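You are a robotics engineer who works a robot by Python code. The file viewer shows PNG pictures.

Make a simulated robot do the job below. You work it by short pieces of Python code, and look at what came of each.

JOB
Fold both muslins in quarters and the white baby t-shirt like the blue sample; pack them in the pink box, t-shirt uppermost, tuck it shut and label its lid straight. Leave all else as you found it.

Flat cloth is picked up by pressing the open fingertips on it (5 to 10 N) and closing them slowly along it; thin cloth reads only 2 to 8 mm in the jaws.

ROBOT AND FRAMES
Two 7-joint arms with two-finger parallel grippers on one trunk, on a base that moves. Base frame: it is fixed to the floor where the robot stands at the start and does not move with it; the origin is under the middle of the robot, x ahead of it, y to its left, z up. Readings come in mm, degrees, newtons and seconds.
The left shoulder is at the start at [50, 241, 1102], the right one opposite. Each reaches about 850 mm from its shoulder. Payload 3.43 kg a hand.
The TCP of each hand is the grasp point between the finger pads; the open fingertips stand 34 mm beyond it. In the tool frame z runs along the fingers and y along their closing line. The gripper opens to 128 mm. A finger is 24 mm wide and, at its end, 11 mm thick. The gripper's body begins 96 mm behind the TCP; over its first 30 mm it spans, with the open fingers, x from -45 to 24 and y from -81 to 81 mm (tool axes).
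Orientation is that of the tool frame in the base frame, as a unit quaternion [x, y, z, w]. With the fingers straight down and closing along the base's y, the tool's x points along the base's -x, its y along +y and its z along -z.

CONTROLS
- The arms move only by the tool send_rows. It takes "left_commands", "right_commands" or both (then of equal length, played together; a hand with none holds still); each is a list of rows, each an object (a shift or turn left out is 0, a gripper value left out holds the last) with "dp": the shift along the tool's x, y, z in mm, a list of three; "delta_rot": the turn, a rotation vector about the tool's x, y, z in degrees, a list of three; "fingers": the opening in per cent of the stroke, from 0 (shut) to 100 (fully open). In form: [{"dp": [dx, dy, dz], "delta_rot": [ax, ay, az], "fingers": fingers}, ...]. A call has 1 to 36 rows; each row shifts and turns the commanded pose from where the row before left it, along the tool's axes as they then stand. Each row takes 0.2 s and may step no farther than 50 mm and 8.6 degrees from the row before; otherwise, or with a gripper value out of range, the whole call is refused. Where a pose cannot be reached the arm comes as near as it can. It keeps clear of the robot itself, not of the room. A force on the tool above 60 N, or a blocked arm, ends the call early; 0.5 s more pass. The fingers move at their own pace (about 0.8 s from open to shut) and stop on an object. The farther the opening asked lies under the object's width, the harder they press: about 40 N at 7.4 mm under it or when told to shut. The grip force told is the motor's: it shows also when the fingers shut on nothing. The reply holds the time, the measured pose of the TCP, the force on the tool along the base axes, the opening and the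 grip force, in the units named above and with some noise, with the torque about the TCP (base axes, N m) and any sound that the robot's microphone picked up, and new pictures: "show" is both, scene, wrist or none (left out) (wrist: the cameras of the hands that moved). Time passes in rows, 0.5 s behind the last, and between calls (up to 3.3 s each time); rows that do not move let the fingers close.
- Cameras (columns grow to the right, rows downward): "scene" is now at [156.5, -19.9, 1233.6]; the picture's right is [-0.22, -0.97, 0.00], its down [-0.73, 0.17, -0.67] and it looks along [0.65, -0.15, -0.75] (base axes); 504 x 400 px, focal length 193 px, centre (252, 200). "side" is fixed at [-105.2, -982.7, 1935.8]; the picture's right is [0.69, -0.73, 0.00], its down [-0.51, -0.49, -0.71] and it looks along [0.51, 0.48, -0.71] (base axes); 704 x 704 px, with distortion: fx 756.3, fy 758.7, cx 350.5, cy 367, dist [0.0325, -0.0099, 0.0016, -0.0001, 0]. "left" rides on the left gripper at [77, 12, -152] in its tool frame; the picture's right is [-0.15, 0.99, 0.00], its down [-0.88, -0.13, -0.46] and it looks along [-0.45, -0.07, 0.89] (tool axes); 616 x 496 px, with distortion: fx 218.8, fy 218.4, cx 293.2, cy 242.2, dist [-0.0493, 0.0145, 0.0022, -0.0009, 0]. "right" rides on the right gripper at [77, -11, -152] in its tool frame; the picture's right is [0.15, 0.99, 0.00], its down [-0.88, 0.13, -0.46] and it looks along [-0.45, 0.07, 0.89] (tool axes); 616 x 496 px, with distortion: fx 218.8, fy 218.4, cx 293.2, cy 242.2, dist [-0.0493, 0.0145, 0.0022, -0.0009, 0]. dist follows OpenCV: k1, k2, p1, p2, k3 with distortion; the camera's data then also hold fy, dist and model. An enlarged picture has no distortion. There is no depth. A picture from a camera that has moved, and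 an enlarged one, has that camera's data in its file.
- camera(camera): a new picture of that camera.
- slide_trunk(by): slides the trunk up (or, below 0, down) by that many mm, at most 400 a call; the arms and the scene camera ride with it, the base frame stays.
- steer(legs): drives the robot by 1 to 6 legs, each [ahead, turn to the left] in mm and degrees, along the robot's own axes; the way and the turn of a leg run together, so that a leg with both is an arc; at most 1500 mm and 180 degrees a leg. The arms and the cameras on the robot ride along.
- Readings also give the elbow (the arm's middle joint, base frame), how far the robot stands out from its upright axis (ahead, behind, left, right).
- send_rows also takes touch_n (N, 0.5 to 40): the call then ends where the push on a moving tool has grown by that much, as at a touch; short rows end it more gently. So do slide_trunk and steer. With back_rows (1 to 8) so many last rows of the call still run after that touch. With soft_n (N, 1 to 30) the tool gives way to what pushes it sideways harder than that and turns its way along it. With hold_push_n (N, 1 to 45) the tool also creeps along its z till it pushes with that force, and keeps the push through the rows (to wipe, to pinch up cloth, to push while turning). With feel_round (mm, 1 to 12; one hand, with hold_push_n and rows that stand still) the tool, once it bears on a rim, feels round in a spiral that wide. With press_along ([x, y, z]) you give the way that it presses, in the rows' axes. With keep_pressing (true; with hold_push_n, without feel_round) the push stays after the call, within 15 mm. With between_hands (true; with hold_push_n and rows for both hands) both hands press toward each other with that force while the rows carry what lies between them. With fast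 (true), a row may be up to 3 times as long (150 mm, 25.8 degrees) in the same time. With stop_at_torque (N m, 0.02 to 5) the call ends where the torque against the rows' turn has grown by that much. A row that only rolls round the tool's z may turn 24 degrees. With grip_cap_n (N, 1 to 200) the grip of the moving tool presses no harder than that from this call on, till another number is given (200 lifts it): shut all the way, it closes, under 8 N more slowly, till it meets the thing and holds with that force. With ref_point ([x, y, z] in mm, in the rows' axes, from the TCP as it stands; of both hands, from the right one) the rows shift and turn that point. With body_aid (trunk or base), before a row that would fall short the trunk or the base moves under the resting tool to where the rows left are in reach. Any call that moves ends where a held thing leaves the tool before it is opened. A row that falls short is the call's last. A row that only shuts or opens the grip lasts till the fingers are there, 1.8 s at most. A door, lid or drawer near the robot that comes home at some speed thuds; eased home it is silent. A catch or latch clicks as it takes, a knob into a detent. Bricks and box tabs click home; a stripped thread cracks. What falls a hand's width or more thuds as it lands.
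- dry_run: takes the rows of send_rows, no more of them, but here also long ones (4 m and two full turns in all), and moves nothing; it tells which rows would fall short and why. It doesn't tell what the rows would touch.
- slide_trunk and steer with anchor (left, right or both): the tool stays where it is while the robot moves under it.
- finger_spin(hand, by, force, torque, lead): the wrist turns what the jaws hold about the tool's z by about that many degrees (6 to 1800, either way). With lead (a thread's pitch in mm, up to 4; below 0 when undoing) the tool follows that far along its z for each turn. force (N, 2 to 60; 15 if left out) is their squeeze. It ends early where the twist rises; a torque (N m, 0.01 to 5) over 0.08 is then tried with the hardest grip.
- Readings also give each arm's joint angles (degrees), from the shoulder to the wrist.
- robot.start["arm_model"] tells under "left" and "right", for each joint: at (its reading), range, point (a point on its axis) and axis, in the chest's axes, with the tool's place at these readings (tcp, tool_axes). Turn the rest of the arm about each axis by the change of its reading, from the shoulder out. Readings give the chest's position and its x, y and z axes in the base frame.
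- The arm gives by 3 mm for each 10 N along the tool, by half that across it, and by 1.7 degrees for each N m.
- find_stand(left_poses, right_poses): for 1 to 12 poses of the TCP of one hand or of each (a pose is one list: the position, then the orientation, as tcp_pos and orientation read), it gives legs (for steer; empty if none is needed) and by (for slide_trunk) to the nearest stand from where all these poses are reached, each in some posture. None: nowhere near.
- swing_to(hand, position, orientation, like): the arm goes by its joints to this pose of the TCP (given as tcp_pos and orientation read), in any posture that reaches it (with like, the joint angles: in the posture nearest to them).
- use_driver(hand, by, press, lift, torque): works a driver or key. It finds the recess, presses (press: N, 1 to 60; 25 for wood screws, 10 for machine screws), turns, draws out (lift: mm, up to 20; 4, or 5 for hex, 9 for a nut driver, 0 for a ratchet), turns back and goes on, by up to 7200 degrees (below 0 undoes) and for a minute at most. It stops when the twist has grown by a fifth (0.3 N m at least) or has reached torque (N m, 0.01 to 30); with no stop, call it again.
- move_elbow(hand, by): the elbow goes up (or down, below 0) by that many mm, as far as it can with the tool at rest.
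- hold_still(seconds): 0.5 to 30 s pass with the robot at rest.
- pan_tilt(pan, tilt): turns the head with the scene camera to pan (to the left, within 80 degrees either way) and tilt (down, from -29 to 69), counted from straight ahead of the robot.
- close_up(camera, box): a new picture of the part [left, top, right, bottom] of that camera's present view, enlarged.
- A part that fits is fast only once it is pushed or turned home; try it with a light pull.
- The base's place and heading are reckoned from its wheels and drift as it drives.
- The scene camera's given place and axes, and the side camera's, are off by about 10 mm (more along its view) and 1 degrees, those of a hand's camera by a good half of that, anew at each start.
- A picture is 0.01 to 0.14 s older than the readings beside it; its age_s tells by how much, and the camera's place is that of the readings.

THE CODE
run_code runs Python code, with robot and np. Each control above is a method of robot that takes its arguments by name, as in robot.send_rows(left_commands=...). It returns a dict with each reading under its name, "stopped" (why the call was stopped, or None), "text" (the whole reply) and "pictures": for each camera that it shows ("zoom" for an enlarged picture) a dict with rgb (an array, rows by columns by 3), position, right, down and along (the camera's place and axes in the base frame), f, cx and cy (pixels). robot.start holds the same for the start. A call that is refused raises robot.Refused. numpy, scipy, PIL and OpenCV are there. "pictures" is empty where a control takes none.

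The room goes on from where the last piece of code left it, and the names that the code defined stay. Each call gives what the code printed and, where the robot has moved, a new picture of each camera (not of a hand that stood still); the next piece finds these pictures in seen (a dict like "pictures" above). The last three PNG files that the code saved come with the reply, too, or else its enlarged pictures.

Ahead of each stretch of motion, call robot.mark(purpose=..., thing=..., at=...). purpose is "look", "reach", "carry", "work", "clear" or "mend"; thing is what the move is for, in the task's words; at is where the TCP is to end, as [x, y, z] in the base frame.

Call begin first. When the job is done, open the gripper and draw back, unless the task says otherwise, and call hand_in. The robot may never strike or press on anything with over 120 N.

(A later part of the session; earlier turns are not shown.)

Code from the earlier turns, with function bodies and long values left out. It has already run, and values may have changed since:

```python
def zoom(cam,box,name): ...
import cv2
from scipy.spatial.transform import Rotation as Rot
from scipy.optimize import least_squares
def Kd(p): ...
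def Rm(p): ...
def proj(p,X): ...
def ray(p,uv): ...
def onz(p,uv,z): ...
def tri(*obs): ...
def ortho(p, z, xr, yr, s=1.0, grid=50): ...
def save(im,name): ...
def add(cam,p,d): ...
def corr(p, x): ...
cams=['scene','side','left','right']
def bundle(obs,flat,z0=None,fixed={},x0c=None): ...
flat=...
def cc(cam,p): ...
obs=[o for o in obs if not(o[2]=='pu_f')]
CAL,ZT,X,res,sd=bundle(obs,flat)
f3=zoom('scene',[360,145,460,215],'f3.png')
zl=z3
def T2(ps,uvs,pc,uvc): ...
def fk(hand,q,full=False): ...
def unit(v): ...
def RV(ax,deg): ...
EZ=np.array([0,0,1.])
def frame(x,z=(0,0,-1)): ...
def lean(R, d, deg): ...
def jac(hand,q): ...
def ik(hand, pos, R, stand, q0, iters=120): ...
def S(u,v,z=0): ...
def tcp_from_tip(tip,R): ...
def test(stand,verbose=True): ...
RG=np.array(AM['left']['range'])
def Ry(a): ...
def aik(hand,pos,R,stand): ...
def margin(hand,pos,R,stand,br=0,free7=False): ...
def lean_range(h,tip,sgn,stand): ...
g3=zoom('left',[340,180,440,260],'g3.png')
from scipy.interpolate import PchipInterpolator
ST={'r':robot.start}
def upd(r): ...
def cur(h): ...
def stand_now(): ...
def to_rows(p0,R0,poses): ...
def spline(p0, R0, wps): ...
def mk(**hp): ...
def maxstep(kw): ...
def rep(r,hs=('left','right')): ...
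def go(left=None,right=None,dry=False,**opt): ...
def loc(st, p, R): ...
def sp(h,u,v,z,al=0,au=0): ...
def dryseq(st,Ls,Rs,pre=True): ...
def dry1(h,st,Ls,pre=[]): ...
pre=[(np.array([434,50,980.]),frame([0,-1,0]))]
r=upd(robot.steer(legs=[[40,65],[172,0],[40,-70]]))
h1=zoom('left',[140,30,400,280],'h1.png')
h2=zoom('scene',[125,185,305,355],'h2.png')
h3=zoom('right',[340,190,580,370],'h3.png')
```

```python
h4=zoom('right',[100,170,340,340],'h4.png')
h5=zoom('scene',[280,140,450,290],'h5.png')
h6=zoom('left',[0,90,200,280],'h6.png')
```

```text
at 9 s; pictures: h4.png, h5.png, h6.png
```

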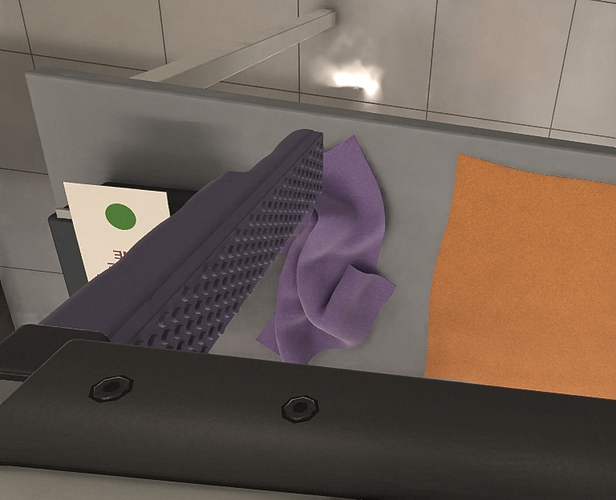

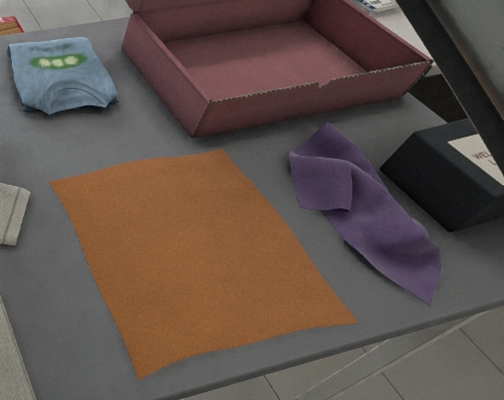

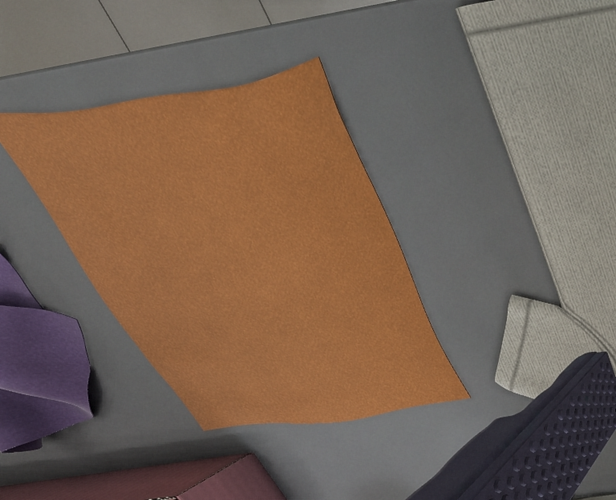

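```python
OBS=[(cam,p,k,uv,0) for cam,p,k,uv in obs]
def add2(cam,p,d,sid):
    for k,uv in d.items(): OBS.append((cam,p,k,np.array(uv,float),sid))
add2('left',h1,dict(sh_nr=(85,127),sh_nl=(391,68),tab_nl=(513,31),slR_b=(126,345),slR_t=(114,412),colR=(276,462),colL=(351,452),slL_b=(448,296),slL_t=(492,361)),1)
add2('scene',h2,dict(sh_nl=(163,335),sh_nr=(420,264),tab_nl=(54,380),slL_t=(99,127),slL_b=(133,169),colL=(224,49),colR=(286,38),slR_t=(409,62),slR_b=(396,111)),1)
add2('right',h3,dict(sh_nr=(231,141),sh_nl=(489,177),tab_nl=(581,179),or_nl=(119,135),slL_b=(414,325),slL_t=(413,373)),1)
add2('right',h4,dict(tab_nr=(25,73),pu_n=(356,134),or_nr=(458,153),lNR=(63,182),lNL=(167,192)),1)
add2('scene',h5,dict(or_fl=(49,182),or_fr=(223,149),or_nr=(358,323),or_nl=(138,380),pu_n=(430,305),bFLb=(192,137),bFLt=(210,102),bFRt=(432,62)),1)
add2('left',h6,dict(or_nl=(319,56),or_fl=(471,398),or_fr=(202,430)),1)
add2('side',zl,dict(lNR=(397,537),lNL=(269,419)),0); add2('scene',f3,dict(lNR=(448,245),lNL=(325,264)),0)
FOB=[]
def addf(h,p,d):
    tp,R=cur(h)
    for loc_,uv in d: FOB.append((h,p,tp+R@np.array(loc_,float),np.array(uv,float)))
addf('left',g3 if False else h1,[((12,64,34),(494,349)),((-12,64,34),(493,391))])
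addf('right',h4,[((12,-64,34),(323,133)),((-12,-64,34),(323,193))])
addf('right',h3,[((12,64,34),(49,124)),((-12,64,34),(33,172))])
for h,p,Xf,uv in FOB: print(h,uv,proj(p,Xf)[0],proj(cc(h,p),Xf)[0])
def drift(p,d):
    # d: x,y,deg about (500,0)
    A=RV(EZ,d[2]); q=dict(p); c=np.array([500,0,0.])
    q['position']=A@(np.array(p['position'])-c)+c+[d[0],d[1],0]
    for k in ('right','down','along'): q[k]=A@np.array(p[k])
    return q
def bundle2(OBS,flat,cursid,z0=None,fixed={}):
    names=sorted(set(o[2] for o in OBS if o[2] not in fixed)); sids=sorted(set(o[4] for o in OBS)-{cursid})
    X0=[]
    for n in names:
        oo=[(o[1],o[3]) for o in OBS if o[2]==n]
        X0.append(X[n] if n in X else (onz(oo[0][0],oo[0][1],ZT) if n in flat or len(oo)<2 else tri(*oo)[0]))
    ns=len(sids); x0=np.concatenate([np.concatenate([CAL[c] for c in cams]),[ZT],np.zeros(3*ns),np.ravel(X0)])
    sig={'scene':[6,6,10,.6,.6,.6],'side':[6,6,12,.6,.6,.6],'left':[3,3,6,.35,.35,.35],'right':[3,3,6,.35,.35,.35]}
    groups={}
    for o in OBS: groups.setdefault((o[0],id(o[1]),o[4]),[]).append(o)
    def f(x):
        r=[];XX=dict(zip(names,x[25+3*ns:].reshape(-1,3)));XX.update(fixed); D=dict(zip(sids,x[25:25+3*ns].reshape(-1,3)))
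        for (cam,_,sid),oo in groups.items():
            i=cams.index(cam); q=corr(oo[0][1],x[6*i:6*i+6])
            if sid!=cursid: q=drift(q,D[sid])
            r+=list(((proj(q,[XX[o[2]] for o in oo])-np.array([o[3] for o in oo]))/1.3).ravel())
        for h,p,Xf,uv in FOB:
            i=cams.index(h); r+=list((proj(corr(p,x[6*i:6*i+6]),Xf)[0]-uv)/2.5)
        for i,cn in enumerate(cams): r+=list(x[6*i:6*i+6]/sig[cn])
        for s_ in sids: r+=list(D[s_]/[30,30,3])
        for n in names:
            if n in flat: r.append((XX[n][2]-x[24]-flat[n])/1.0)
        if z0: r.append((x[24]-z0)/0.5)
        return np.array(r)
    s=least_squares(f,x0,loss='soft_l1')
    cov=np.linalg.pinv(s.jac.T@s.jac); sd=np.sqrt(np.diag(cov))
    k=0
    for key,oo in groups.items():
        for o in oo:
            e=s.fun[k:k+2]*1.3;k+=2
            if np.abs(e).max()>3: print('res',o[0],o[4],o[2],e)
    D=dict(zip(sids,s.x[25:25+3*ns].reshape(-1,3)));D[cursid]=np.zeros(3)
    print('ZT %.1f +- %.1f'%(s.x[24],sd[24]))
    return {cn:s.x[6*i:6*i+6] for i,cn in enumerate(cams)},s.x[24],dict(zip(names,s.x[25+3*ns:].reshape(-1,3))),D
CAL,ZT,X,DR=bundle2(OBS,flat,1)
def cc(cam,p):
    q=corr(p,CAL[cam]); return drift(q,DR[0]) if cam=='side' else q
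np.set_printoptions(precision=2); print(CAL,DR); np.set_printoptions(precision=1)
for k in X: print(k,X[k])
```

```text
left [494. 349.] [488.6 353.2] [497.2 343.1]
left [493. 391.] [488.7 400.8] [496.5 394.4]
right [323. 133.] [321.4 122. ] [320.3 131. ]
right [323. 193.] [321.4 184.3] [320.1 191.4]
right [ 49. 124.] [ 58.2 111.9] [ 48.5 119.5]
right [ 33. 172.] [ 40.5 167.6] [ 31.6 173.6]
ZT 795.5 +- 2.6
{'scene': array([-2.19,  2.69, -6.76, -0.11,  0.84,  0.6 ]), 'side': array([-1.2 ,  1.63,  6.36, -0.26, -0.1 , -0.66]), 'left': array([ 3.94,  0.65, 17.91,  0.08, -0.1 , -0.19]), 'right': array([ 0.26,  0.47, -6.71,  0.96,  0.31, -0.13])} {0: array([-6.24,  1.16, -0.27]), 1: array([0., 0., 0.])}
bFLb [ 652.6 -329.7  796.5]
bFLt [ 652.1 -329.6  865.5]
bFRb [ 619.6 -694.9  795.5]
bFRt [ 618.2 -693.4  866.2]
colL [757.6 188.1 798.5]
colR [749.3  93.8 798.3]
lNL [ 374.7 -544.7  870.7]
lNR [ 370.7 -621.7  870.3]
or_fl [648.8 -97.9 796.1]
or_fr [ 619.3 -357.7  796.6]
or_nl [387.5 -65.  796.1]
or_nr [ 358.9 -324.3  796. ]
pu_n [ 346.3 -415.6  796.3]
sh_nl [412.2 308.6 799.3]
sh_nr [386.3  41.7 798.3]
slL_b [603.2 328.3 799.1]
slL_t [680.4 366.5 798.6]
slR_b [570.9 -13.5 799. ]
slR_t [640.8 -67.  798.7]
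tab_fr [ 919.1 -745.   795.5]
tab_nl [411.2 408.1 794.8]
tab_nr [ 305.8 -686.6  795.3]
at 9 s; pictures: none, as the robot has not moved
```

```python
SO=(X['sh_nl']+X['sh_nr'])/2; SO[2]=0
SU=(X['colL']+X['colR'])/2-SO; SU[2]=0; SU=unit(SU); SV=np.cross(EZ,SU)
def orthoF(p,z,ur,vr,s=1.5,grid=50,O=None,U=None,marks=[]):
    O=SO if O is None else O; U=SU if U is None else U; V=np.cross(EZ,U)
    q=dict(p); A=np.array([U,V,EZ])
    q['position']=A@(np.array(p['position'])-[O[0],O[1],0])
    for k in ('right','down','along'): q[k]=A@np.array(p[k])
    im=ortho(q,z,ur,vr,s,grid)
    for u,v in marks: cv2.circle(im,(int((vr[1]-v)*s),int((ur[1]-u)*s)),3,(255,0,0),-1)
    return im
mk_=[(255,-190),(35,-124),(255,190),(35,124)]
save(np.hstack([orthoF(cc('scene',h2),ZT+3,(-30,400),(-250,250),1.3,marks=mk_),orthoF(cc('left',h1),ZT+3,(-30,400),(-250,250),1.3,marks=mk_)]),'o1.png')
st=stand_now()
for h,args in (('right',(255,-190,80)),('right',(255,36,20,10)),('left',(35,-124,60)),('left',(35,-30,20,65))):
    p,R=sp(h,*args); m,(q,E,W)=margin(h,p,R,st); print(h,m,q,E,W)
p,R=sp('right',255,-190,80)
Q,mar,E,W=aik('right',p,R,st)
for i in range(0,90,3):
    if mar[0,i]>0: print(Q[0,i],E[i],mar[0,i])
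```

```text
right 38.64516117257203 [  96.    34.  -107.6   84.7  -83.6   76.4  -41.2] [ 408.4 -224.1 1214.1] [ 634.8  -38.5 1145.5]
right 10.452919596212762 [  77.3  -12.5  -91.2   43.1 -105.2   90.4  -33.5] [ 457.4   16.5 1126.2] [ 661.   233.2 1081.4]
left 13.71423908368376 [  73.9   -9.3  -88.9   92.5 -105.8   94.3   11.4] [ 490.9  340.6 1108.5] [ 422.2   48.4 1125.5]
left 23.434027691713386 [  1.7  35.2 -36.5 114.5 -95.7  53.1 -65.3] [249.8 605.5 932.6] [454.7 385.5 929.6]
[ 113.8   24.  -137.4   84.7  -60.5   58.2  -47.6] [ 416.2 -180.8 1295.1] 9.555418092134829
[ 107.1   29.2 -125.5   84.7  -71.    65.7  -43.8] [ 413.1 -204.2 1263. ] 21.543388158964504
[  99.    33.1 -112.2   84.7  -80.5   73.6  -41.6] [ 409.6 -220.4 1226.8] 34.759614367999546
[ 89.7  35.2 -98.   84.7 -89.5  81.8 -40.9] [ 405.9 -228.7 1188.1] 33.18743951119072
[ 80.   35.3 -83.4  84.7 -98.2  90.  -41.5] [ 402.  -228.7 1148.4] 25.00852312760884
[  70.6   33.4  -69.1   84.7 -107.1   98.   -43.3] [ 398.1 -220.4 1109.6] 17.0096887362548
[  62.4   29.7  -55.8   84.7 -116.5  105.6  -46.4] [ 394.5 -204.2 1073.4] 9.397042429373698
[  55.5   24.6  -43.7   84.7 -126.8  112.6  -50.9] [ 391.3 -180.8 1041.3] 2.4144250439643713
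at 9 s; pictures: o1.png
```

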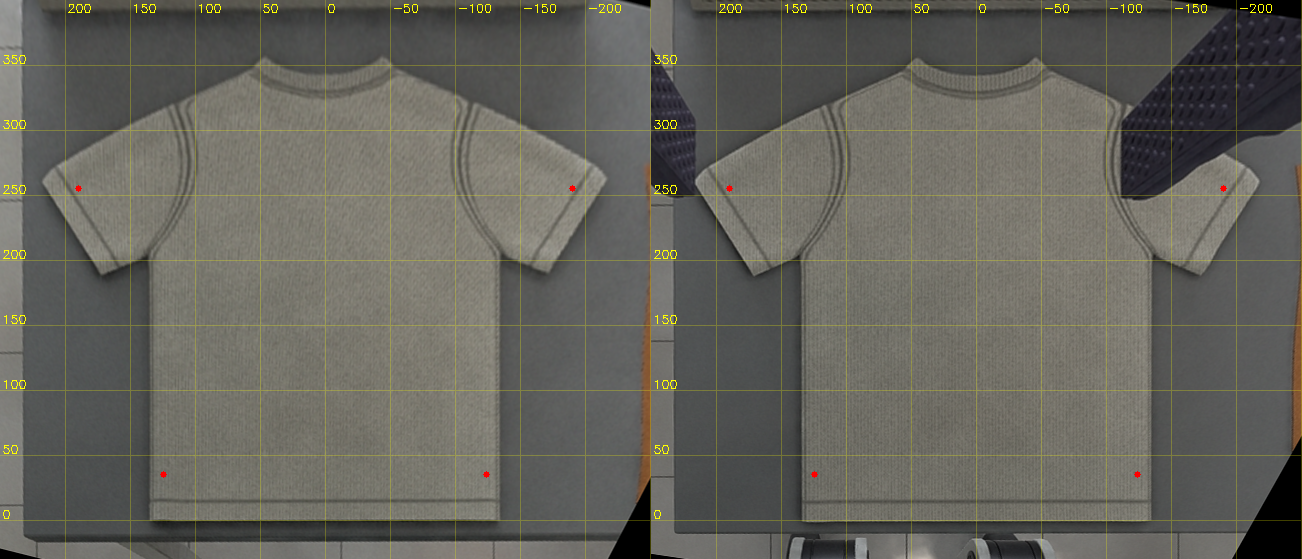

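```python
def quat(R): return Rot.from_matrix(R).as_quat().tolist()
pe=np.array([545,-110,1010.]); Re=frame(RV(EZ,-25)@SV)
m,(q,E,W)=margin('right',pe,Re,stand_now()); print(m,q)
robot.mark(purpose='reach',thing='white baby t-shirt, right sleeve',at=sp('right',250,-192,3)[0].tolist())
try:
    r=upd(robot.swing_to(hand='right',position=pe.tolist(),orientation=quat(Re),like=q.tolist())); rep(r)
except robot.Refused as e: print('refused',e)
```

```text
31.669175155524 [ 117.7   54.  -115.3  106.8  -75.4   83.3  -17. ]
refused it found no way there; nothing moved
at 9 s; pictures: scene, side
```

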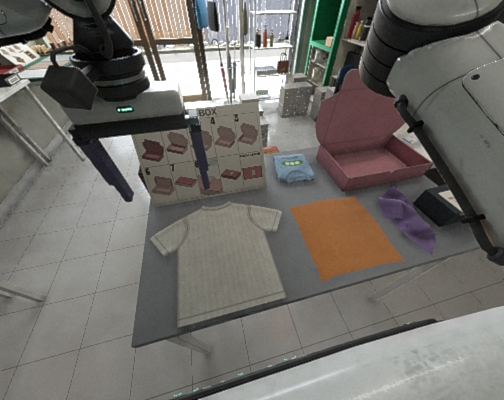

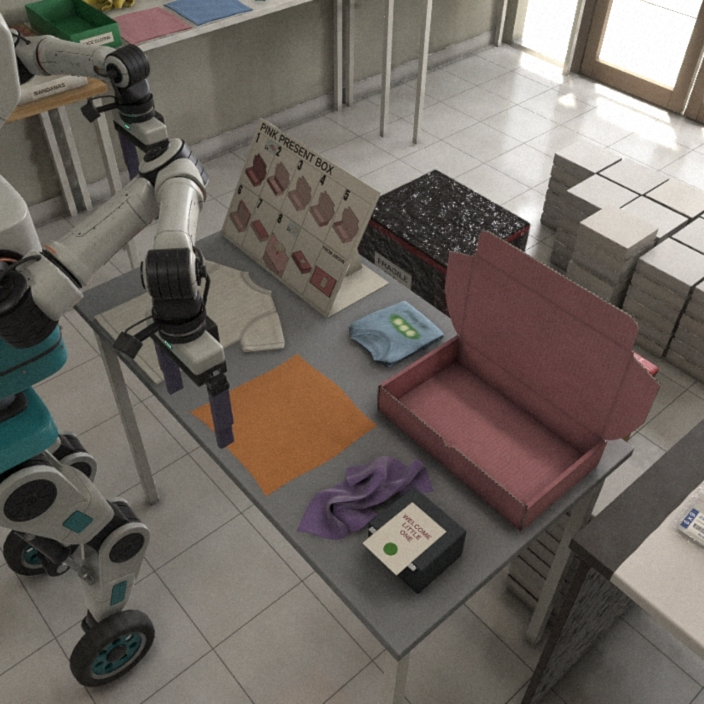

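```python
def fkw(h,q,st=None):
    st=st or stand_now(); pos,Rt,pts,J=jac(h,q); A=RV(EZ,st[2]); o=np.array([st[0],st[1],st[3]])
    return A@pos+o,A@Rt,pts@A.T+o
qA=np.array(ST['r']['right_joint angles'])
pB,RB=sp('right',235,-192,110); Q,mar,E,W=aik('right',pB,RB,stand_now())
i=np.argmin(np.abs(Q[0,:,2]+75)+1000*(mar[0]<10)); qB=Q[0,i]; print(qB)
def segdist(p,a,b):
    t=np.clip((p-a)@(b-a)/((b-a)@(b-a)+1e-9),0,1); return np.linalg.norm(p-a-t*(b-a))
stn=stand_now()
def cost(qM,verbose=False):
    c=0;L=0
    for q0,q1 in ((qA,qM),(qM,qB)):
        a=fkw('right',q0)[0];b=fkw('right',q1)[0];prev=a
        for t in np.linspace(0,1,9)[1:]:
            p,R,pts=fkw('right',q0+(q1-q0)*t); d=segdist(p,a,b); L+=np.linalg.norm(p-prev);prev=p
            c+=max(0,d-150)*5+max(0,min(a[2],b[2])-35-p[2])*5+max(0,960-p[2])*5+max(0,930-pts[5][2])*5+max(0,p[0]-680)*5
            for x in (p,pts[5],pts[3]):
                l=RV(EZ,-stn[2])@(x-[stn[0],stn[1],0])
                if l[0]<270: c+=max(0,l[1]+300)*3
            if verbose: print(np.round(p),np.round(R[:,2],2),np.round(pts[3]),np.round(pts[5]),round(d))
        c+=np.abs(q1-q0).max()*1.0
    c+=np.maximum(0,RG[:,0]+8-qM).sum()*50+np.maximum(0,qM-RG[:,1]+8).sum()*50
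    return c+L
from scipy.optimize import minimize
res=[]
for x0 in ([0,25,-10,100,0,15,10],[20,60,0,90,0,20,10],[40,30,20,90,20,10,20]):
    s=minimize(cost,np.array(x0,float),method='Powell',options=dict(maxfev=1200,xtol=1,ftol=0.01)); res.append((s.fun,s.x)); print(s.fun,s.x)
qM=min(res,key=lambda a:a[0])[1]; cost(qM,True)
```

```text
[  75.8   37.1  -72.7   91.1 -101.3   98.6  -39. ]
1362.9008356528518 [ -8.8  26.9  58.4  97.8  -7.3 106.9  40.9]
1548.626019052355 [ 68.   56.3   6.4  89.9  20.  104.9  50.5]
1651.0047668028624 [ 76.3  72.7  18.3 101.3   2.9 107.   35.7]
[ 214. -287. 1089.] [-0.4  0.1 -0.9] [ 466.  -81. 1223.] [ 299. -316. 1307.] 60
[ 164. -277. 1103.] [-0.7  0.2 -0.7] [ 460. -102. 1144.] [ 319. -336. 1271.] 109
[ 134. -267. 1137.] [-0.8  0.4 -0.4] [ 433. -121. 1070.] [ 332. -354. 1231.] 141
[ 129. -258. 1178.] [-0.9  0.5 -0. ] [ 387. -138. 1006.] [ 336. -371. 1189.] 150
[ 150. -251. 1213.] [-0.8  0.6  0.3] [ 327. -153.  957.] [ 331. -387. 1146.] 134
[ 190. -247. 1229.] [-0.5  0.7  0.5] [ 257. -167.  926.] [ 317. -402. 1104.] 102
[ 238. -244. 1219.] [-0.2  0.7  0.7] [ 184. -179.  916.] [ 295. -415. 1066.] 57
[ 280. -243. 1181.] [0.1 0.8 0.6] [ 113. -192.  925.] [ 265. -427. 1034.] 0
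[ 366. -191. 1168.] [-0.   0.8  0.5] [ 166. -200.  926.] [ 367. -391. 1042.] 42
[ 433. -121. 1155.] [-0.1  0.9  0.4] [ 217. -207.  937.] [ 453. -339. 1067.] 84
[ 479.  -47. 1134.] [-0.2  1.   0.1] [ 263. -213.  956.] [ 519. -277. 1100.] 121
[ 507.   15. 1099.] [-0.2  1.  -0.1] [ 304. -218.  983.] [ 564. -211. 1133.] 145
[ 529.   53. 1053.] [-0.3  0.8 -0.5] [ 338. -223. 1015.] [ 591. -149. 1159.] 148
[ 551.   56. 1002.] [-0.2  0.6 -0.7] [ 364. -227. 1053.] [ 605.  -96. 1175.] 125
[580.  24. 960.] [-0.1  0.3 -0.9] [ 382. -232. 1093.] [ 611.  -58. 1179.] 74
[615. -39. 939.] [-0.  0. -1.] [ 392. -237. 1134.] [ 615.  -39. 1175.] 0
at 9 s; pictures: none, as the robot has not moved
```

```python
def jpath(qs,n):
    qs=np.array(qs); f=PchipInterpolator(np.linspace(0,1,len(qs)),qs); return f(np.linspace(0,1,n))
def cost2(x,verbose=False):
    Qs=jpath([qA,x[:7],x[7:],qB],19); c=0; prev=None
    for q in Qs:
        p,R,pts=fkw('right',q)
        cam=p+R@[95,-11,-160]; tip=p+34*R[:,2]
        if prev is not None: c+=np.linalg.norm(p-prev[0])+np.degrees(Rot.from_matrix(prev[1].T@R).magnitude())*2.5+np.linalg.norm(pts[5]-prev[2])*0.3
        prev=(p,R,pts[5])
        c+=3*(max(0,900-tip[2])+max(0,920-cam[2])+max(0,940-pts[5][2])+max(0,tip[0]-690))
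        for y in (tip,cam,pts[5],pts[3]):
            l=RV(EZ,-stn[2])@(y-[stn[0],stn[1],0])
            c+=3*max(0,(330 if y is not pts[3] else 290)-np.hypot(l[0],l[1]))
        c+=3*max(0,330-np.linalg.norm(tip-pts[1]))+3*max(0,tip[1]-20)
        c+=20*(np.maximum(0,RG[:,0]+10-q).sum()+np.maximum(0,q-RG[:,1]+10).sum())+10*max(0,18-q[5])
        if verbose: print(np.round(q),np.round(p),np.round(R[:,2],2),np.round(pts[3]),np.round(pts[5]))
    return c
res=[]
for x0 in ([60,5,65,110,35,25,40,0,20,-10,105,-10,20,0],[90,20,80,110,30,25,40,30,60,-10,100,-20,20,0]):
    s=minimize(cost2,np.array(x0,float),method='L-BFGS-B',options=dict(maxfun=2500,eps=0.2)); res.append((s.fun,s.x)); print(s.fun,s.x)
xb=min(res,key=lambda a:a[0])[1]; cost2(xb,True)
def resample(h,Qs,mm=45,dg=8.2):
    P=[fkw(h,q)[:2] for q in Qs]; s=[0]
    for a,b in zip(P[:-1],P[1:]): s.append(s[-1]+max(np.linalg.norm(a[0]-b[0])/mm,np.degrees(Rot.from_matrix(a[1].T@b[1]).magnitude())/dg))
    n=int(np.ceil(s[-1])); out=[]
    for k in range(1,n+1):
        t=np.interp(k*s[-1]/n,s,np.arange(len(s))); i=min(int(t),len(s)-2); q=Qs[i]+(Qs[i+1]-Qs[i])*(t-i); out.append(fkw(h,q)[:2])
    return out
PP=resample('right',jpath([qA,xb[:7],xb[7:],qB],200)); print(len(PP))
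PPd=PP if len(PP)<=33 else resample('right',jpath([qA,xb[:7],xb[7:],qB],200),70,12)
print(robot.dry_run(**mk(right=PPd+[sp('right',150,-100,110),sp('right',60,-60,80)]))['text'])
```

```text
1998.6618596066082 [ 48.6   5.9  37.2  84.3  41.1 104.9  45.7  32.3  42.6   3.2  73.3 -20.2
 104.7  -6. ]
1983.193949327988 [ 46.5   6.5  38.9  75.3  24.3 104.8  44.6  33.6  39.7   5.6  79.5 -56.4
 104.8 -20.7]
[109.  -6.  71. 126.  62.  95.  56.] [ 272. -296. 1101.] [ 0. -0. -1.] [ 450.  -57. 1301.] [ 271. -296. 1337.]
[ 95.  -5.  66. 113.  59.  98.  56.] [ 274. -332. 1117.] [-0.3 -0.1 -0.9] [ 467.  -62. 1227.] [ 356. -318. 1338.]
[ 82.  -4.  60. 101.  54. 100.  54.] [ 285. -356. 1131.] [-0.7 -0.1 -0.7] [ 466.  -69. 1156.] [ 440. -329. 1306.]
[ 70.  -2.  55.  91.  48. 102.  53.] [ 300. -370. 1143.] [-0.9 -0.2 -0.4] [ 452.  -77. 1095.] [ 508. -330. 1248.]
[ 59.   1.  50.  83.  41. 103.  50.] [ 320. -373. 1158.] [-1.  -0.2 -0.1] [ 429.  -87. 1046.] [ 550. -327. 1182.]
[ 52.   4.  44.  77.  33. 104.  48.] [ 342. -365. 1179.] [-1.  -0.2  0.2] [ 405.  -99. 1012.] [ 568. -323. 1128.]
[ 46.   7.  39.  75.  24. 105.  45.] [ 363. -343. 1210.] [-0.9 -0.1  0.5] [ 386. -111.  992.] [ 572. -320. 1102.]
[ 43.  11.  34.  75.  14. 105.  38.] [ 384. -307. 1248.] [-0.8  0.1  0.6] [ 369. -132.  983.] [ 566. -328. 1099.]
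[ 40.  18.  29.  76.  -0. 105.  27.] [ 414. -258. 1275.] [-0.6  0.4  0.7] [ 348. -164.  979.] [ 552. -346. 1105.]
[ 37.  25.  24.  77. -15. 105.  13.] [ 457. -205. 1273.] [-0.3  0.7  0.7] [ 326. -198.  983.] [ 537. -364. 1119.]
[ 35.  32.  19.  78. -31. 105.  -1.] [ 502. -164. 1236.] [-0.1  0.9  0.4] [ 305. -228.  992.] [ 527. -375. 1133.]
[ 34.  38.  13.  79. -45. 105. -13.] [ 539. -138. 1175.] [0.1 1.  0.1] [ 291. -247. 1002.] [ 527. -371. 1140.]
[ 34.  40.   6.  80. -56. 105. -21.] [ 560. -116. 1108.] [ 0.1  1.  -0.1] [ 286. -253. 1005.] [ 540. -349. 1133.]
[ 35.  40.  -3.  81. -66. 105. -25.] [ 571.  -87. 1049.] [ 0.   0.9 -0.3] [ 292. -252. 1008.] [ 563. -310. 1124.]
[ 39.  40. -14.  82. -75. 104. -30.] [ 578.  -60. 1004.] [-0.   0.8 -0.5] [ 307. -250. 1017.] [ 586. -261. 1127.]
[ 46.  39. -27.  84. -83. 103. -33.] [584. -40. 972.] [-0.1  0.7 -0.7] [ 327. -248. 1034.] [ 606. -205. 1139.]
[ 54.  39. -41.  86. -90. 102. -36.] [593. -28. 951.] [-0.1  0.5 -0.9] [ 351. -245. 1060.] [ 618. -145. 1154.]
[ 65.  38. -56.  89. -96. 100. -38.] [603. -27. 940.] [-0.1  0.3 -1. ] [ 374. -242. 1093.] [ 621.  -87. 1168.]
[  76.   37.  -73.   91. -101.   99.  -39.] [615. -39. 939.] [-0.  0. -1.] [ 392. -237. 1134.] [ 615.  -39. 1175.]
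41
every row is in reach
at 9 s; pictures: scene, side
```

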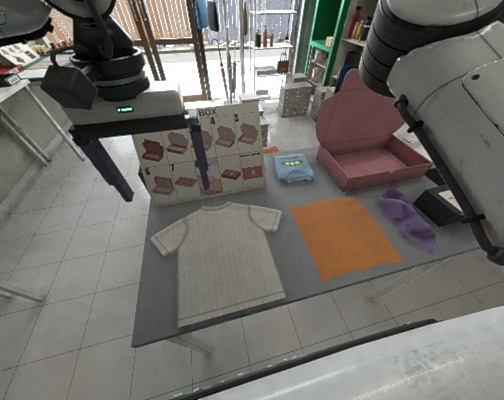

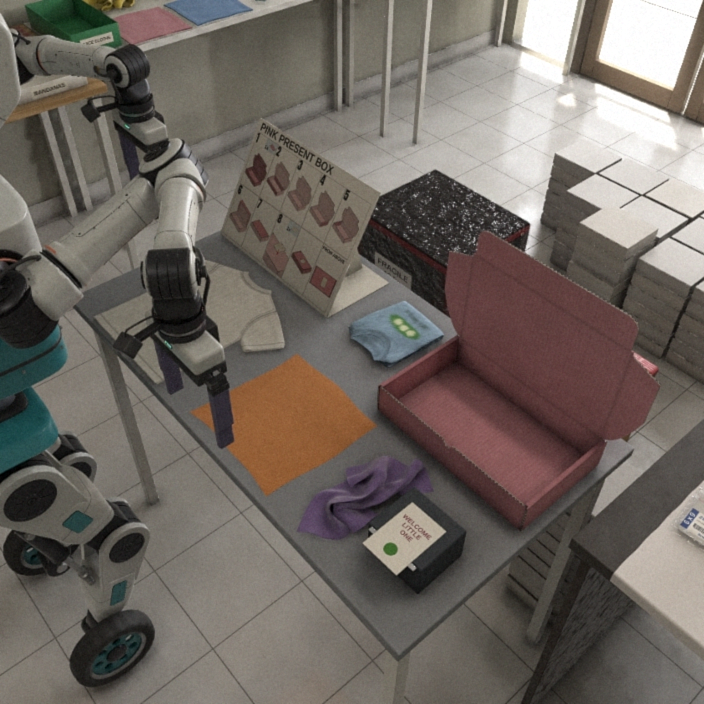

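```python
G=30
PR=[(p,R,G) for p,R in PP]
tail=spline(PP[-1][0],PP[-1][1],[(3,*sp('right',250,-192,45),G)])
PR=PR+tail
n2=24; A_,B_=PR[:-n2],PR[-n2:]
PL=spline(*cur('left'),[(16,*sp('left',50,-100,120),G),(8,*sp('left',35,-124,45),G)])
print(maxstep(mk(right=PR)),maxstep(mk(left=PL)))
robot.mark(purpose='reach',thing='white baby t-shirt, right sleeve and hem corner',at=sp('right',250,-192,3)[0].tolist())
r=upd(robot.send_rows(**mk(right=A_))); rep(r,['right'])
kw=mk(left=PL,right=B_); print(maxstep(kw))
d=robot.dry_run(**kw); print(d['text'])
if 'every row' in d['text'] and max(v[1] for v in maxstep(kw).values())<8.6:
    r=upd(robot.send_rows(**kw)); rep(r)
```

```text
{'right_commands': (np.float64(44.4), np.float64(8.1), 44)} {'left_commands': (np.float64(21.7), np.float64(5.6), 24)}
t 13.7 stopped: None
  right tcp [ 419.6 -249.5 1276.9] tip [ 400.9 -235.3 1301.5] F [-1.4 -1.7  5.5] gap 30.1 grip 0.0 q [ 54.   2.  56.  77. -24. 110.  49.] elb [ 415.  -93. 1022.]
  | right joints allow a turn about the tool's z of: [180.0, -230.0]
{'left_commands': (np.float64(21.7), np.float64(5.6), 24), 'right_commands': (np.float64(44.4), np.float64(8.1), 24)}
every row is in reach
t 19.0 stopped: None
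  left tcp [421.7  48.2 874.6] tip [421.7  48.3 840.6] F [ 0.5 -1.5 -1.1] gap 29.4 grip 0.1 q [  98.  -14. -112.   92.  -82.   66.   13.] elb [ 491.  316. 1228.]
  right tcp [628.1 -42.1 872.9] tip [627.9 -42.2 838.9] F [ 0.8 -0.4  0.7] gap 30.1 grip 0.0 q [  66.   34.  -70.   85. -110.   95.  -44.] elb [ 391. -223. 1091.]
  | left joints allow a turn about the tool's z of: [180.0, -110.0]
  | right joints allow a turn about the tool's z of: [230.0, -130.0]
at 19 s; pictures: scene, right, left, side
```

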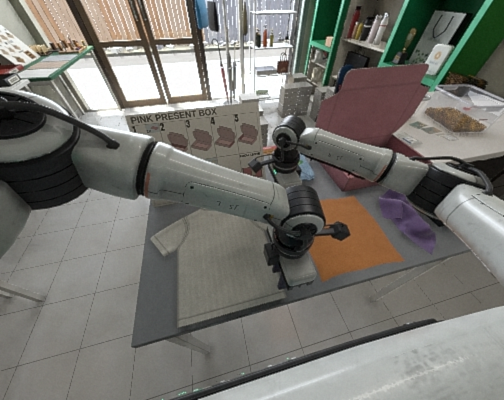

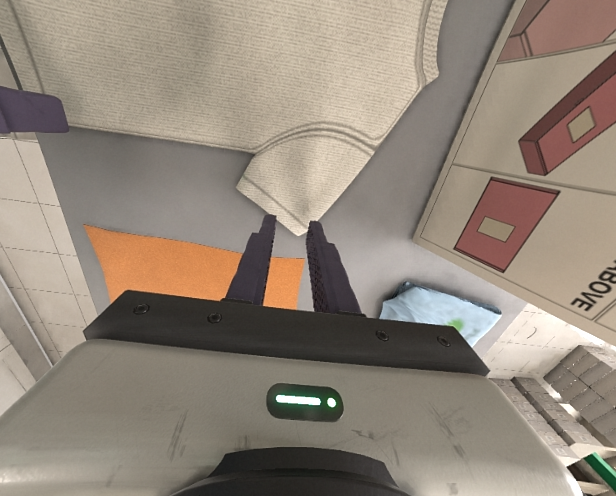

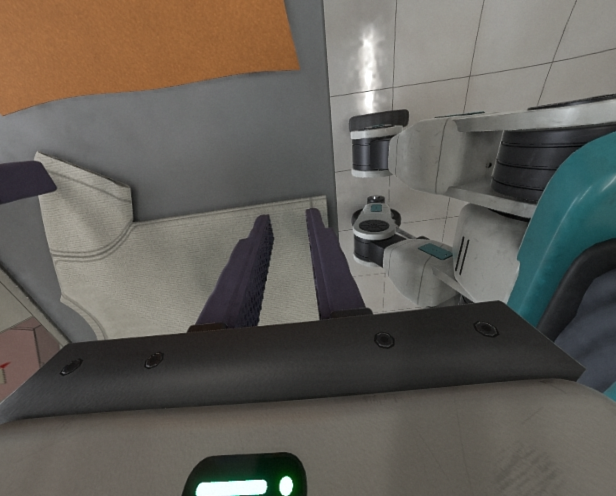

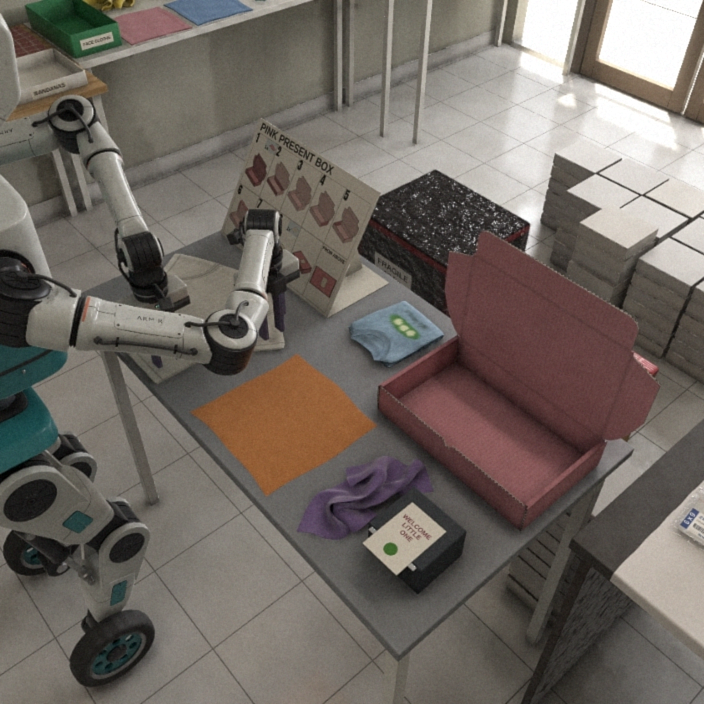

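```python
i1=zoom('left',[20,40,350,300],'i1.png')
i2=zoom('right',[200,50,460,290],'i2.png')
```

```text
at 19 s; pictures: i1.png, i2.png
```

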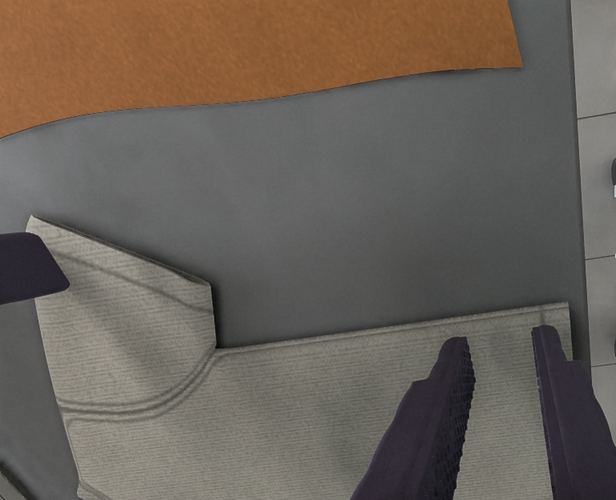

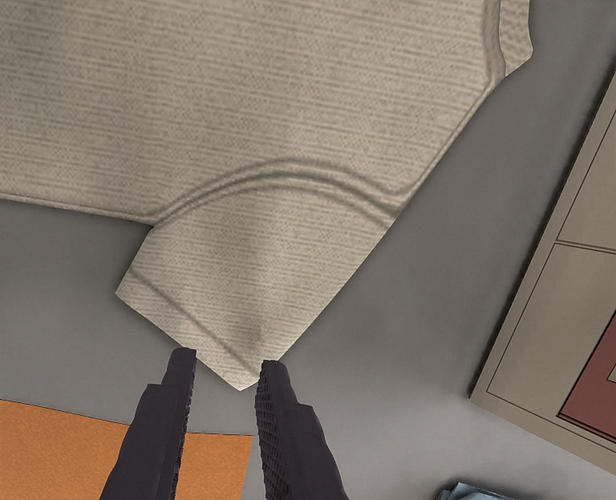

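```python
add2('left',i1,dict(sh_nr=(568,301),or_nl=(523,68),slR_b=(211,285),slR_t=(31,215)),1)
add2('right',i2,dict(slR_b=(115,293),slR_t=(240,391),colR=(533,52),or_fl=(252,435)),1)
for k in ('sh_nl','sh_nr','slR_t','slR_b','slL_t','slL_b','colL','colR'): flat[k]=4
CAL,ZT,X,DR=bundle2(OBS,flat,1)
np.set_printoptions(precision=2); print(CAL,DR); np.set_printoptions(precision=1)
for k in ['sh_nl','sh_nr','colL','colR','slL_t','slL_b','slR_t','slR_b']: print(k,X[k],'%.1f %.1f'%((X[k]-SO)@SU,(X[k]-SO)@SV))
def pads(im,p,tip,R,g,col=(255,0,0)):
    for s in (1,-1):
        P=[tip+R[:,0]*a+R[:,1]*s*b for a,b in ((12,g/2),(12,g/2+11),(-12,g/2+11),(-12,g/2))]
        cv2.polylines(im,[np.round(proj(p,P)).astype(np.int32)],True,col,1)
    return im
a1=pads(i1['rgb'].copy(),cc('left',i1),S(35,-124,4),cur('left')[1],30)
a2=pads(i2['rgb'].copy(),cc('right',i2),S(250,-192,4),cur('right')[1],30)
save(np.hstack([a1,a2]),'o1.png')
```

```text
res left 1 slL_t [ 1.5 -3.3]
ZT 798.9 +- 1.6
{'scene': array([ 0.88,  1.55, -9.24, -0.2 ,  0.53,  0.52]), 'side': array([-0.1 ,  4.75, 12.24, -0.07, -0.29, -0.8 ]), 'left': array([ 2.07,  1.18, 14.23,  0.28,  0.12, -0.3 ]), 'right': array([-0.71, -0.61, -6.58,  0.68,  0.59, -0.36])} {0: array([-5.23,  1.59, -0.19]), 1: array([0., 0., 0.])}
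sh_nl [409.4 308.2 803.3] -2.7 133.4
sh_nr [384.6  41.3 802.2] -1.7 -134.7
colL [753.5 189.5 802.9] 351.2 48.4
colR [746.9  97.1 802.7] 353.5 -44.2
slL_t [676.1 367.3 803.2] 257.1 217.8
slL_b [599.7 328.7 803.6] 184.8 172.1
slR_t [637.  -64.5 802.8] 259.7 -215.7
slR_b [568.5 -12.7 803.4] 186.5 -170.8
at 19 s; pictures: o1.png
```

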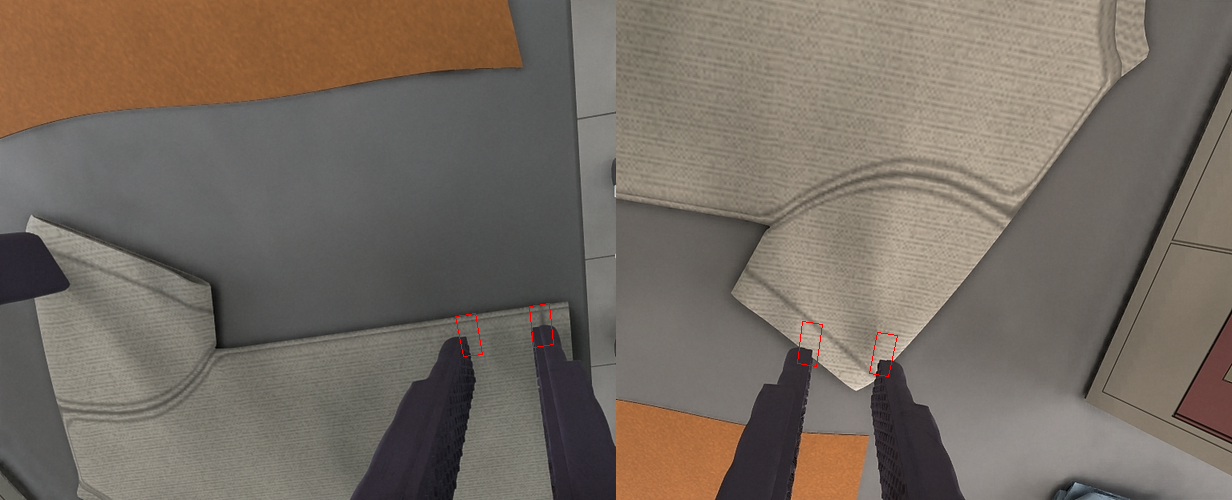

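```python
SO=SO-2*SU
robot.mark(purpose='reach',thing='white baby t-shirt, right sleeve and hem corner',at=sp('right',249,-191,3)[0].tolist())
r=go(left=[(4,*sp('left',32,-126,8))],right=[(4,*sp('right',249,-191,8))])
def still(n,g=None): 
    row={'dp':[0,0,0],'delta_rot':[0,0,0]}
    if g is not None: row['fingers']=g/1.28
    return [dict(row) for _ in range(n)]
robot.mark(purpose='work',thing='white baby t-shirt',at=sp('right',249,-191,3)[0].tolist())
r=upd(robot.send_rows(left_commands=still(5),right_commands=still(5),hold_push_n=7,keep_pressing=True)); rep(r)
```

```text
t 20.3 stopped: None
  left tcp [417.3  47.  841.2] tip [417.3  47.1 807.2] F [-0.2 -0.6 -0.7] gap 29.4 grip 0.1 q [  95.  -16. -115.   90.  -85.   64.   14.] elb [ 489.  307. 1208.]
  right tcp [627.2 -38.7 841.5] tip [627.2 -38.6 807.5] F [-0.5 -0.1  0.6] gap 30.1 grip 0.1 q [  64.   34.  -71.   84. -112.   91.  -44.] elb [ 387. -220. 1079.]
  | left joints allow a turn about the tool's z of: [180.0, -90.0]
  | right joints allow a turn about the tool's z of: [230.0, -130.0]
t 21.4 stopped: None
  left tcp [417.3  46.5 836.2] tip [417.4  46.6 802.2] F [-0.1  0.6  8.4] gap 29.7 grip 0.6 q [  94.  -17. -116.   89.  -85.   64.   14.] elb [ 488.  306. 1205.]
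  right tcp [627.2 -38.5 837.4] tip [627.2 -38.4 803.4] F [-0.9 -1.5  8.4] gap 30.1 grip 0.5 q [  63.   34.  -71.   83. -112.   91.  -44.] elb [ 387. -219. 1077.]
  | left joints allow a turn about the tool's z of: [180.0, -100.0]
  | right joints allow a turn about the tool's z of: [240.0, -130.0]
at 21 s; pictures: scene, right, left, side
```

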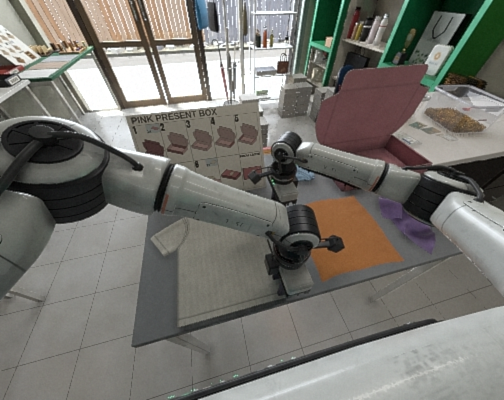

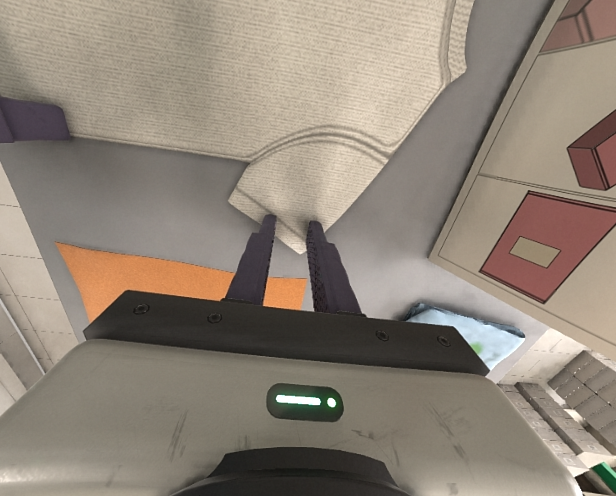

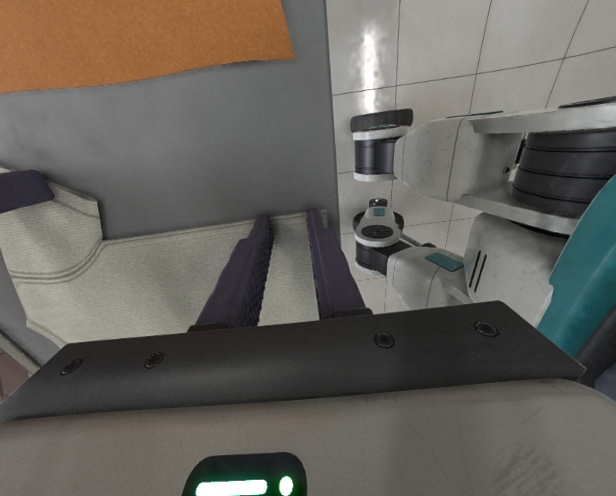

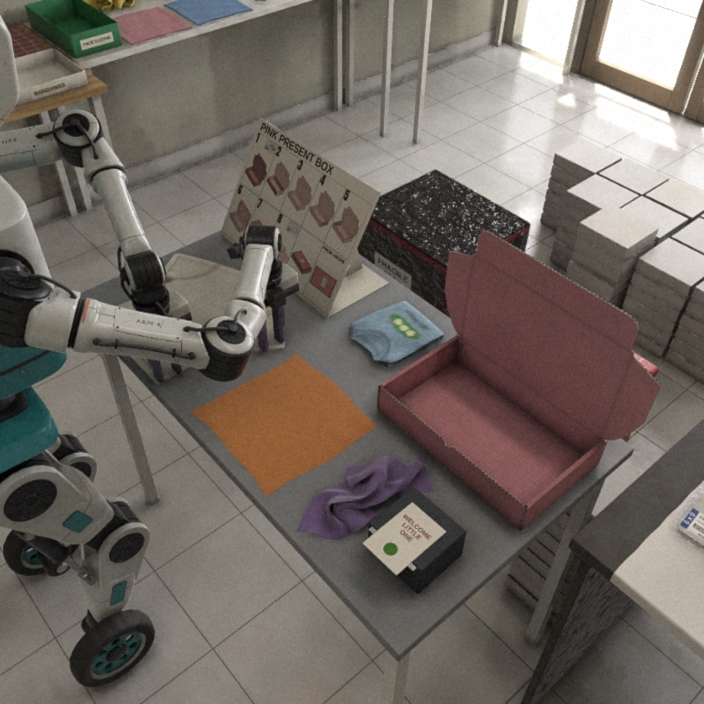

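```python
def close_rows(h,g0,shift=(0,0,0),step=4.0,tail=3):
    gs=list(np.arange(g0-step,12.5,-step)); n=len(gs)+2
    R=cur(h)[1]; d=R.T@np.array(shift,float)/n; d[2]=0
    rows=[{'dp':d.tolist(),'delta_rot':[0,0,0],'fingers':float(g/1.28)} for g in gs+[0,0]]
    return rows+still(tail,0)
r=upd(robot.send_rows(left_commands=close_rows('left',30,9*SU),right_commands=close_rows('right',30,-4*SU),hold_push_n=7)); rep(r)
j1=zoom('left',[200,150,380,290],'j1.png')
j2=zoom('right',[200,140,380,280],'j2.png')
```

```text
t 23.4 stopped: None
  left tcp [425.   45.4 836.3] tip [424.8  45.3 802.3] F [-2.  -0.1  5.8] gap 5.1 grip 6.4 q [  94.  -16. -115.   88.  -85.   64.   12.] elb [ 490.  309. 1203.]
  right tcp [623.2 -37.6 837.5] tip [623.4 -37.6 803.5] F [2.2 0.1 6.1] gap 3.2 grip 39.8 q [  63.   34.  -71.   85. -112.   91.  -43.] elb [ 385. -222. 1076.]
  | left joints allow a turn about the tool's z of: [180.0, -120.0]
  | right joints allow a turn about the tool's z of: [240.0, -130.0]
at 23 s; pictures: scene, right, left, side, j1.png, j2.png
```

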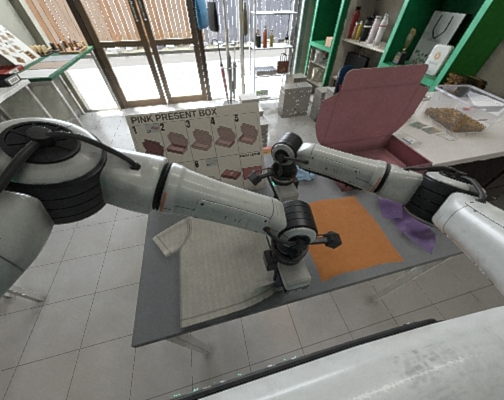

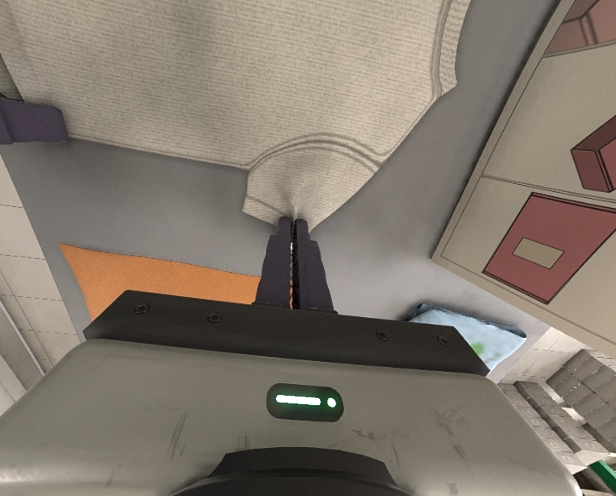

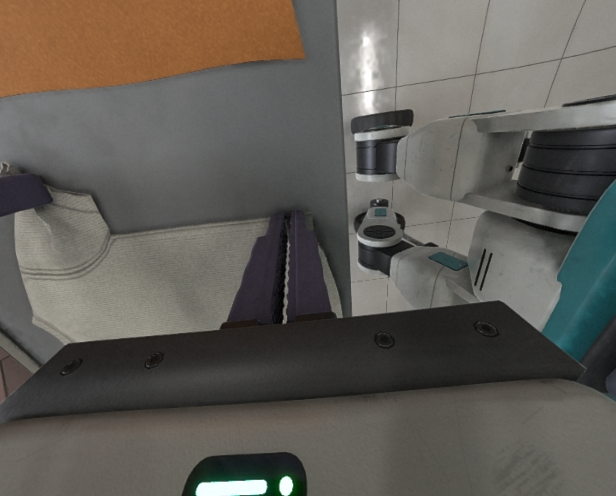

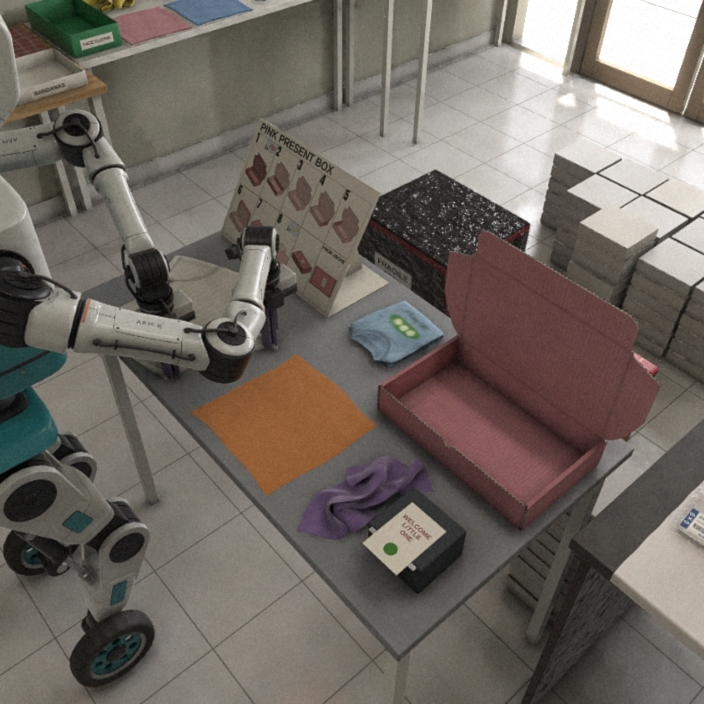

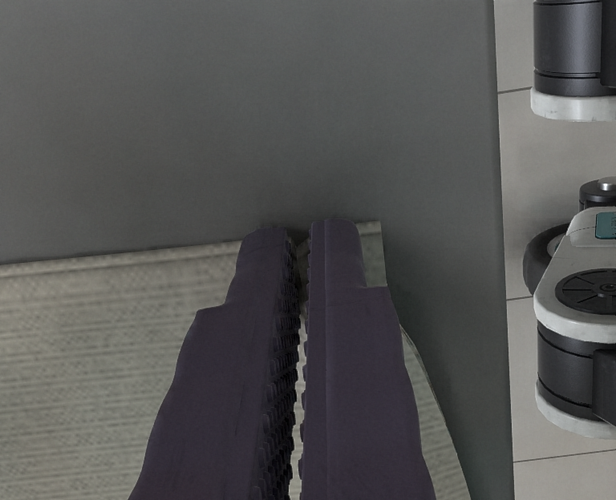

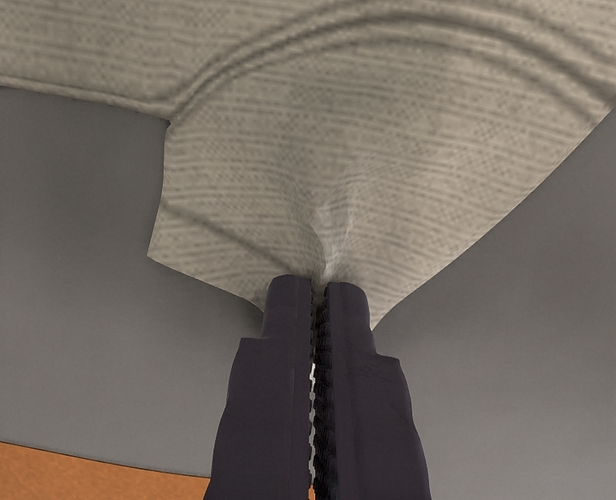

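```python
ZT=799.5
robot.mark(purpose='work',thing='white baby t-shirt, fold right side in',at=sp('right',243,-10,22,18)[0].tolist())
Lw=[(1,*sp('left',40,-126,6)),(3,*sp('left',40,-114,26,14)),(4,*sp('left',40,-88,40,36)),(3,*sp('left',40,-64,36,54)),(3,*sp('left',40,-46,25,70))]
Rw=[(1,*sp('right',245,-191,8)),(3,*sp('right',245,-165,55,0)),(4,*sp('right',244,-100,88,5)),(3,*sp('right',243,-45,62,12)),(3,*sp('right',243,-10,24,18))]
d=go(left=Lw,right=Rw,dry=True)
if 'every row' in d['text']: r=go(left=Lw,right=Rw)
```

```text
{'left_commands': (np.float64(11.9), np.float64(6.0), 14), 'right_commands': (np.float64(23.4), np.float64(2.3), 14)}
every row is in reach
t 26.9 stopped: None
  left tcp [436.6 158.8 832.2] tip [433.7 127.  820.6] F [ 1.7 -1.1 -3.9] gap 5.1 grip 6.4 q [  70.   43. -125.  111. -140.  -16.   10.] elb [ 447.  615. 1099.]
  right tcp [638.3 151.6 852.7] tip [637.3 141.2 820.3] F [ 0.8 -0.1  1.7] gap 3.2 grip 40.0 q [  74.   -7.  -86.   53. -115.  100.  -30.] elb [ 459.  -10. 1109.]
  | left joints allow a turn about the tool's z of: [200.0, -180.0]
  | right joints allow a turn about the tool's z of: [210.0, -140.0]
at 27 s; pictures: scene, right, left, side
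```

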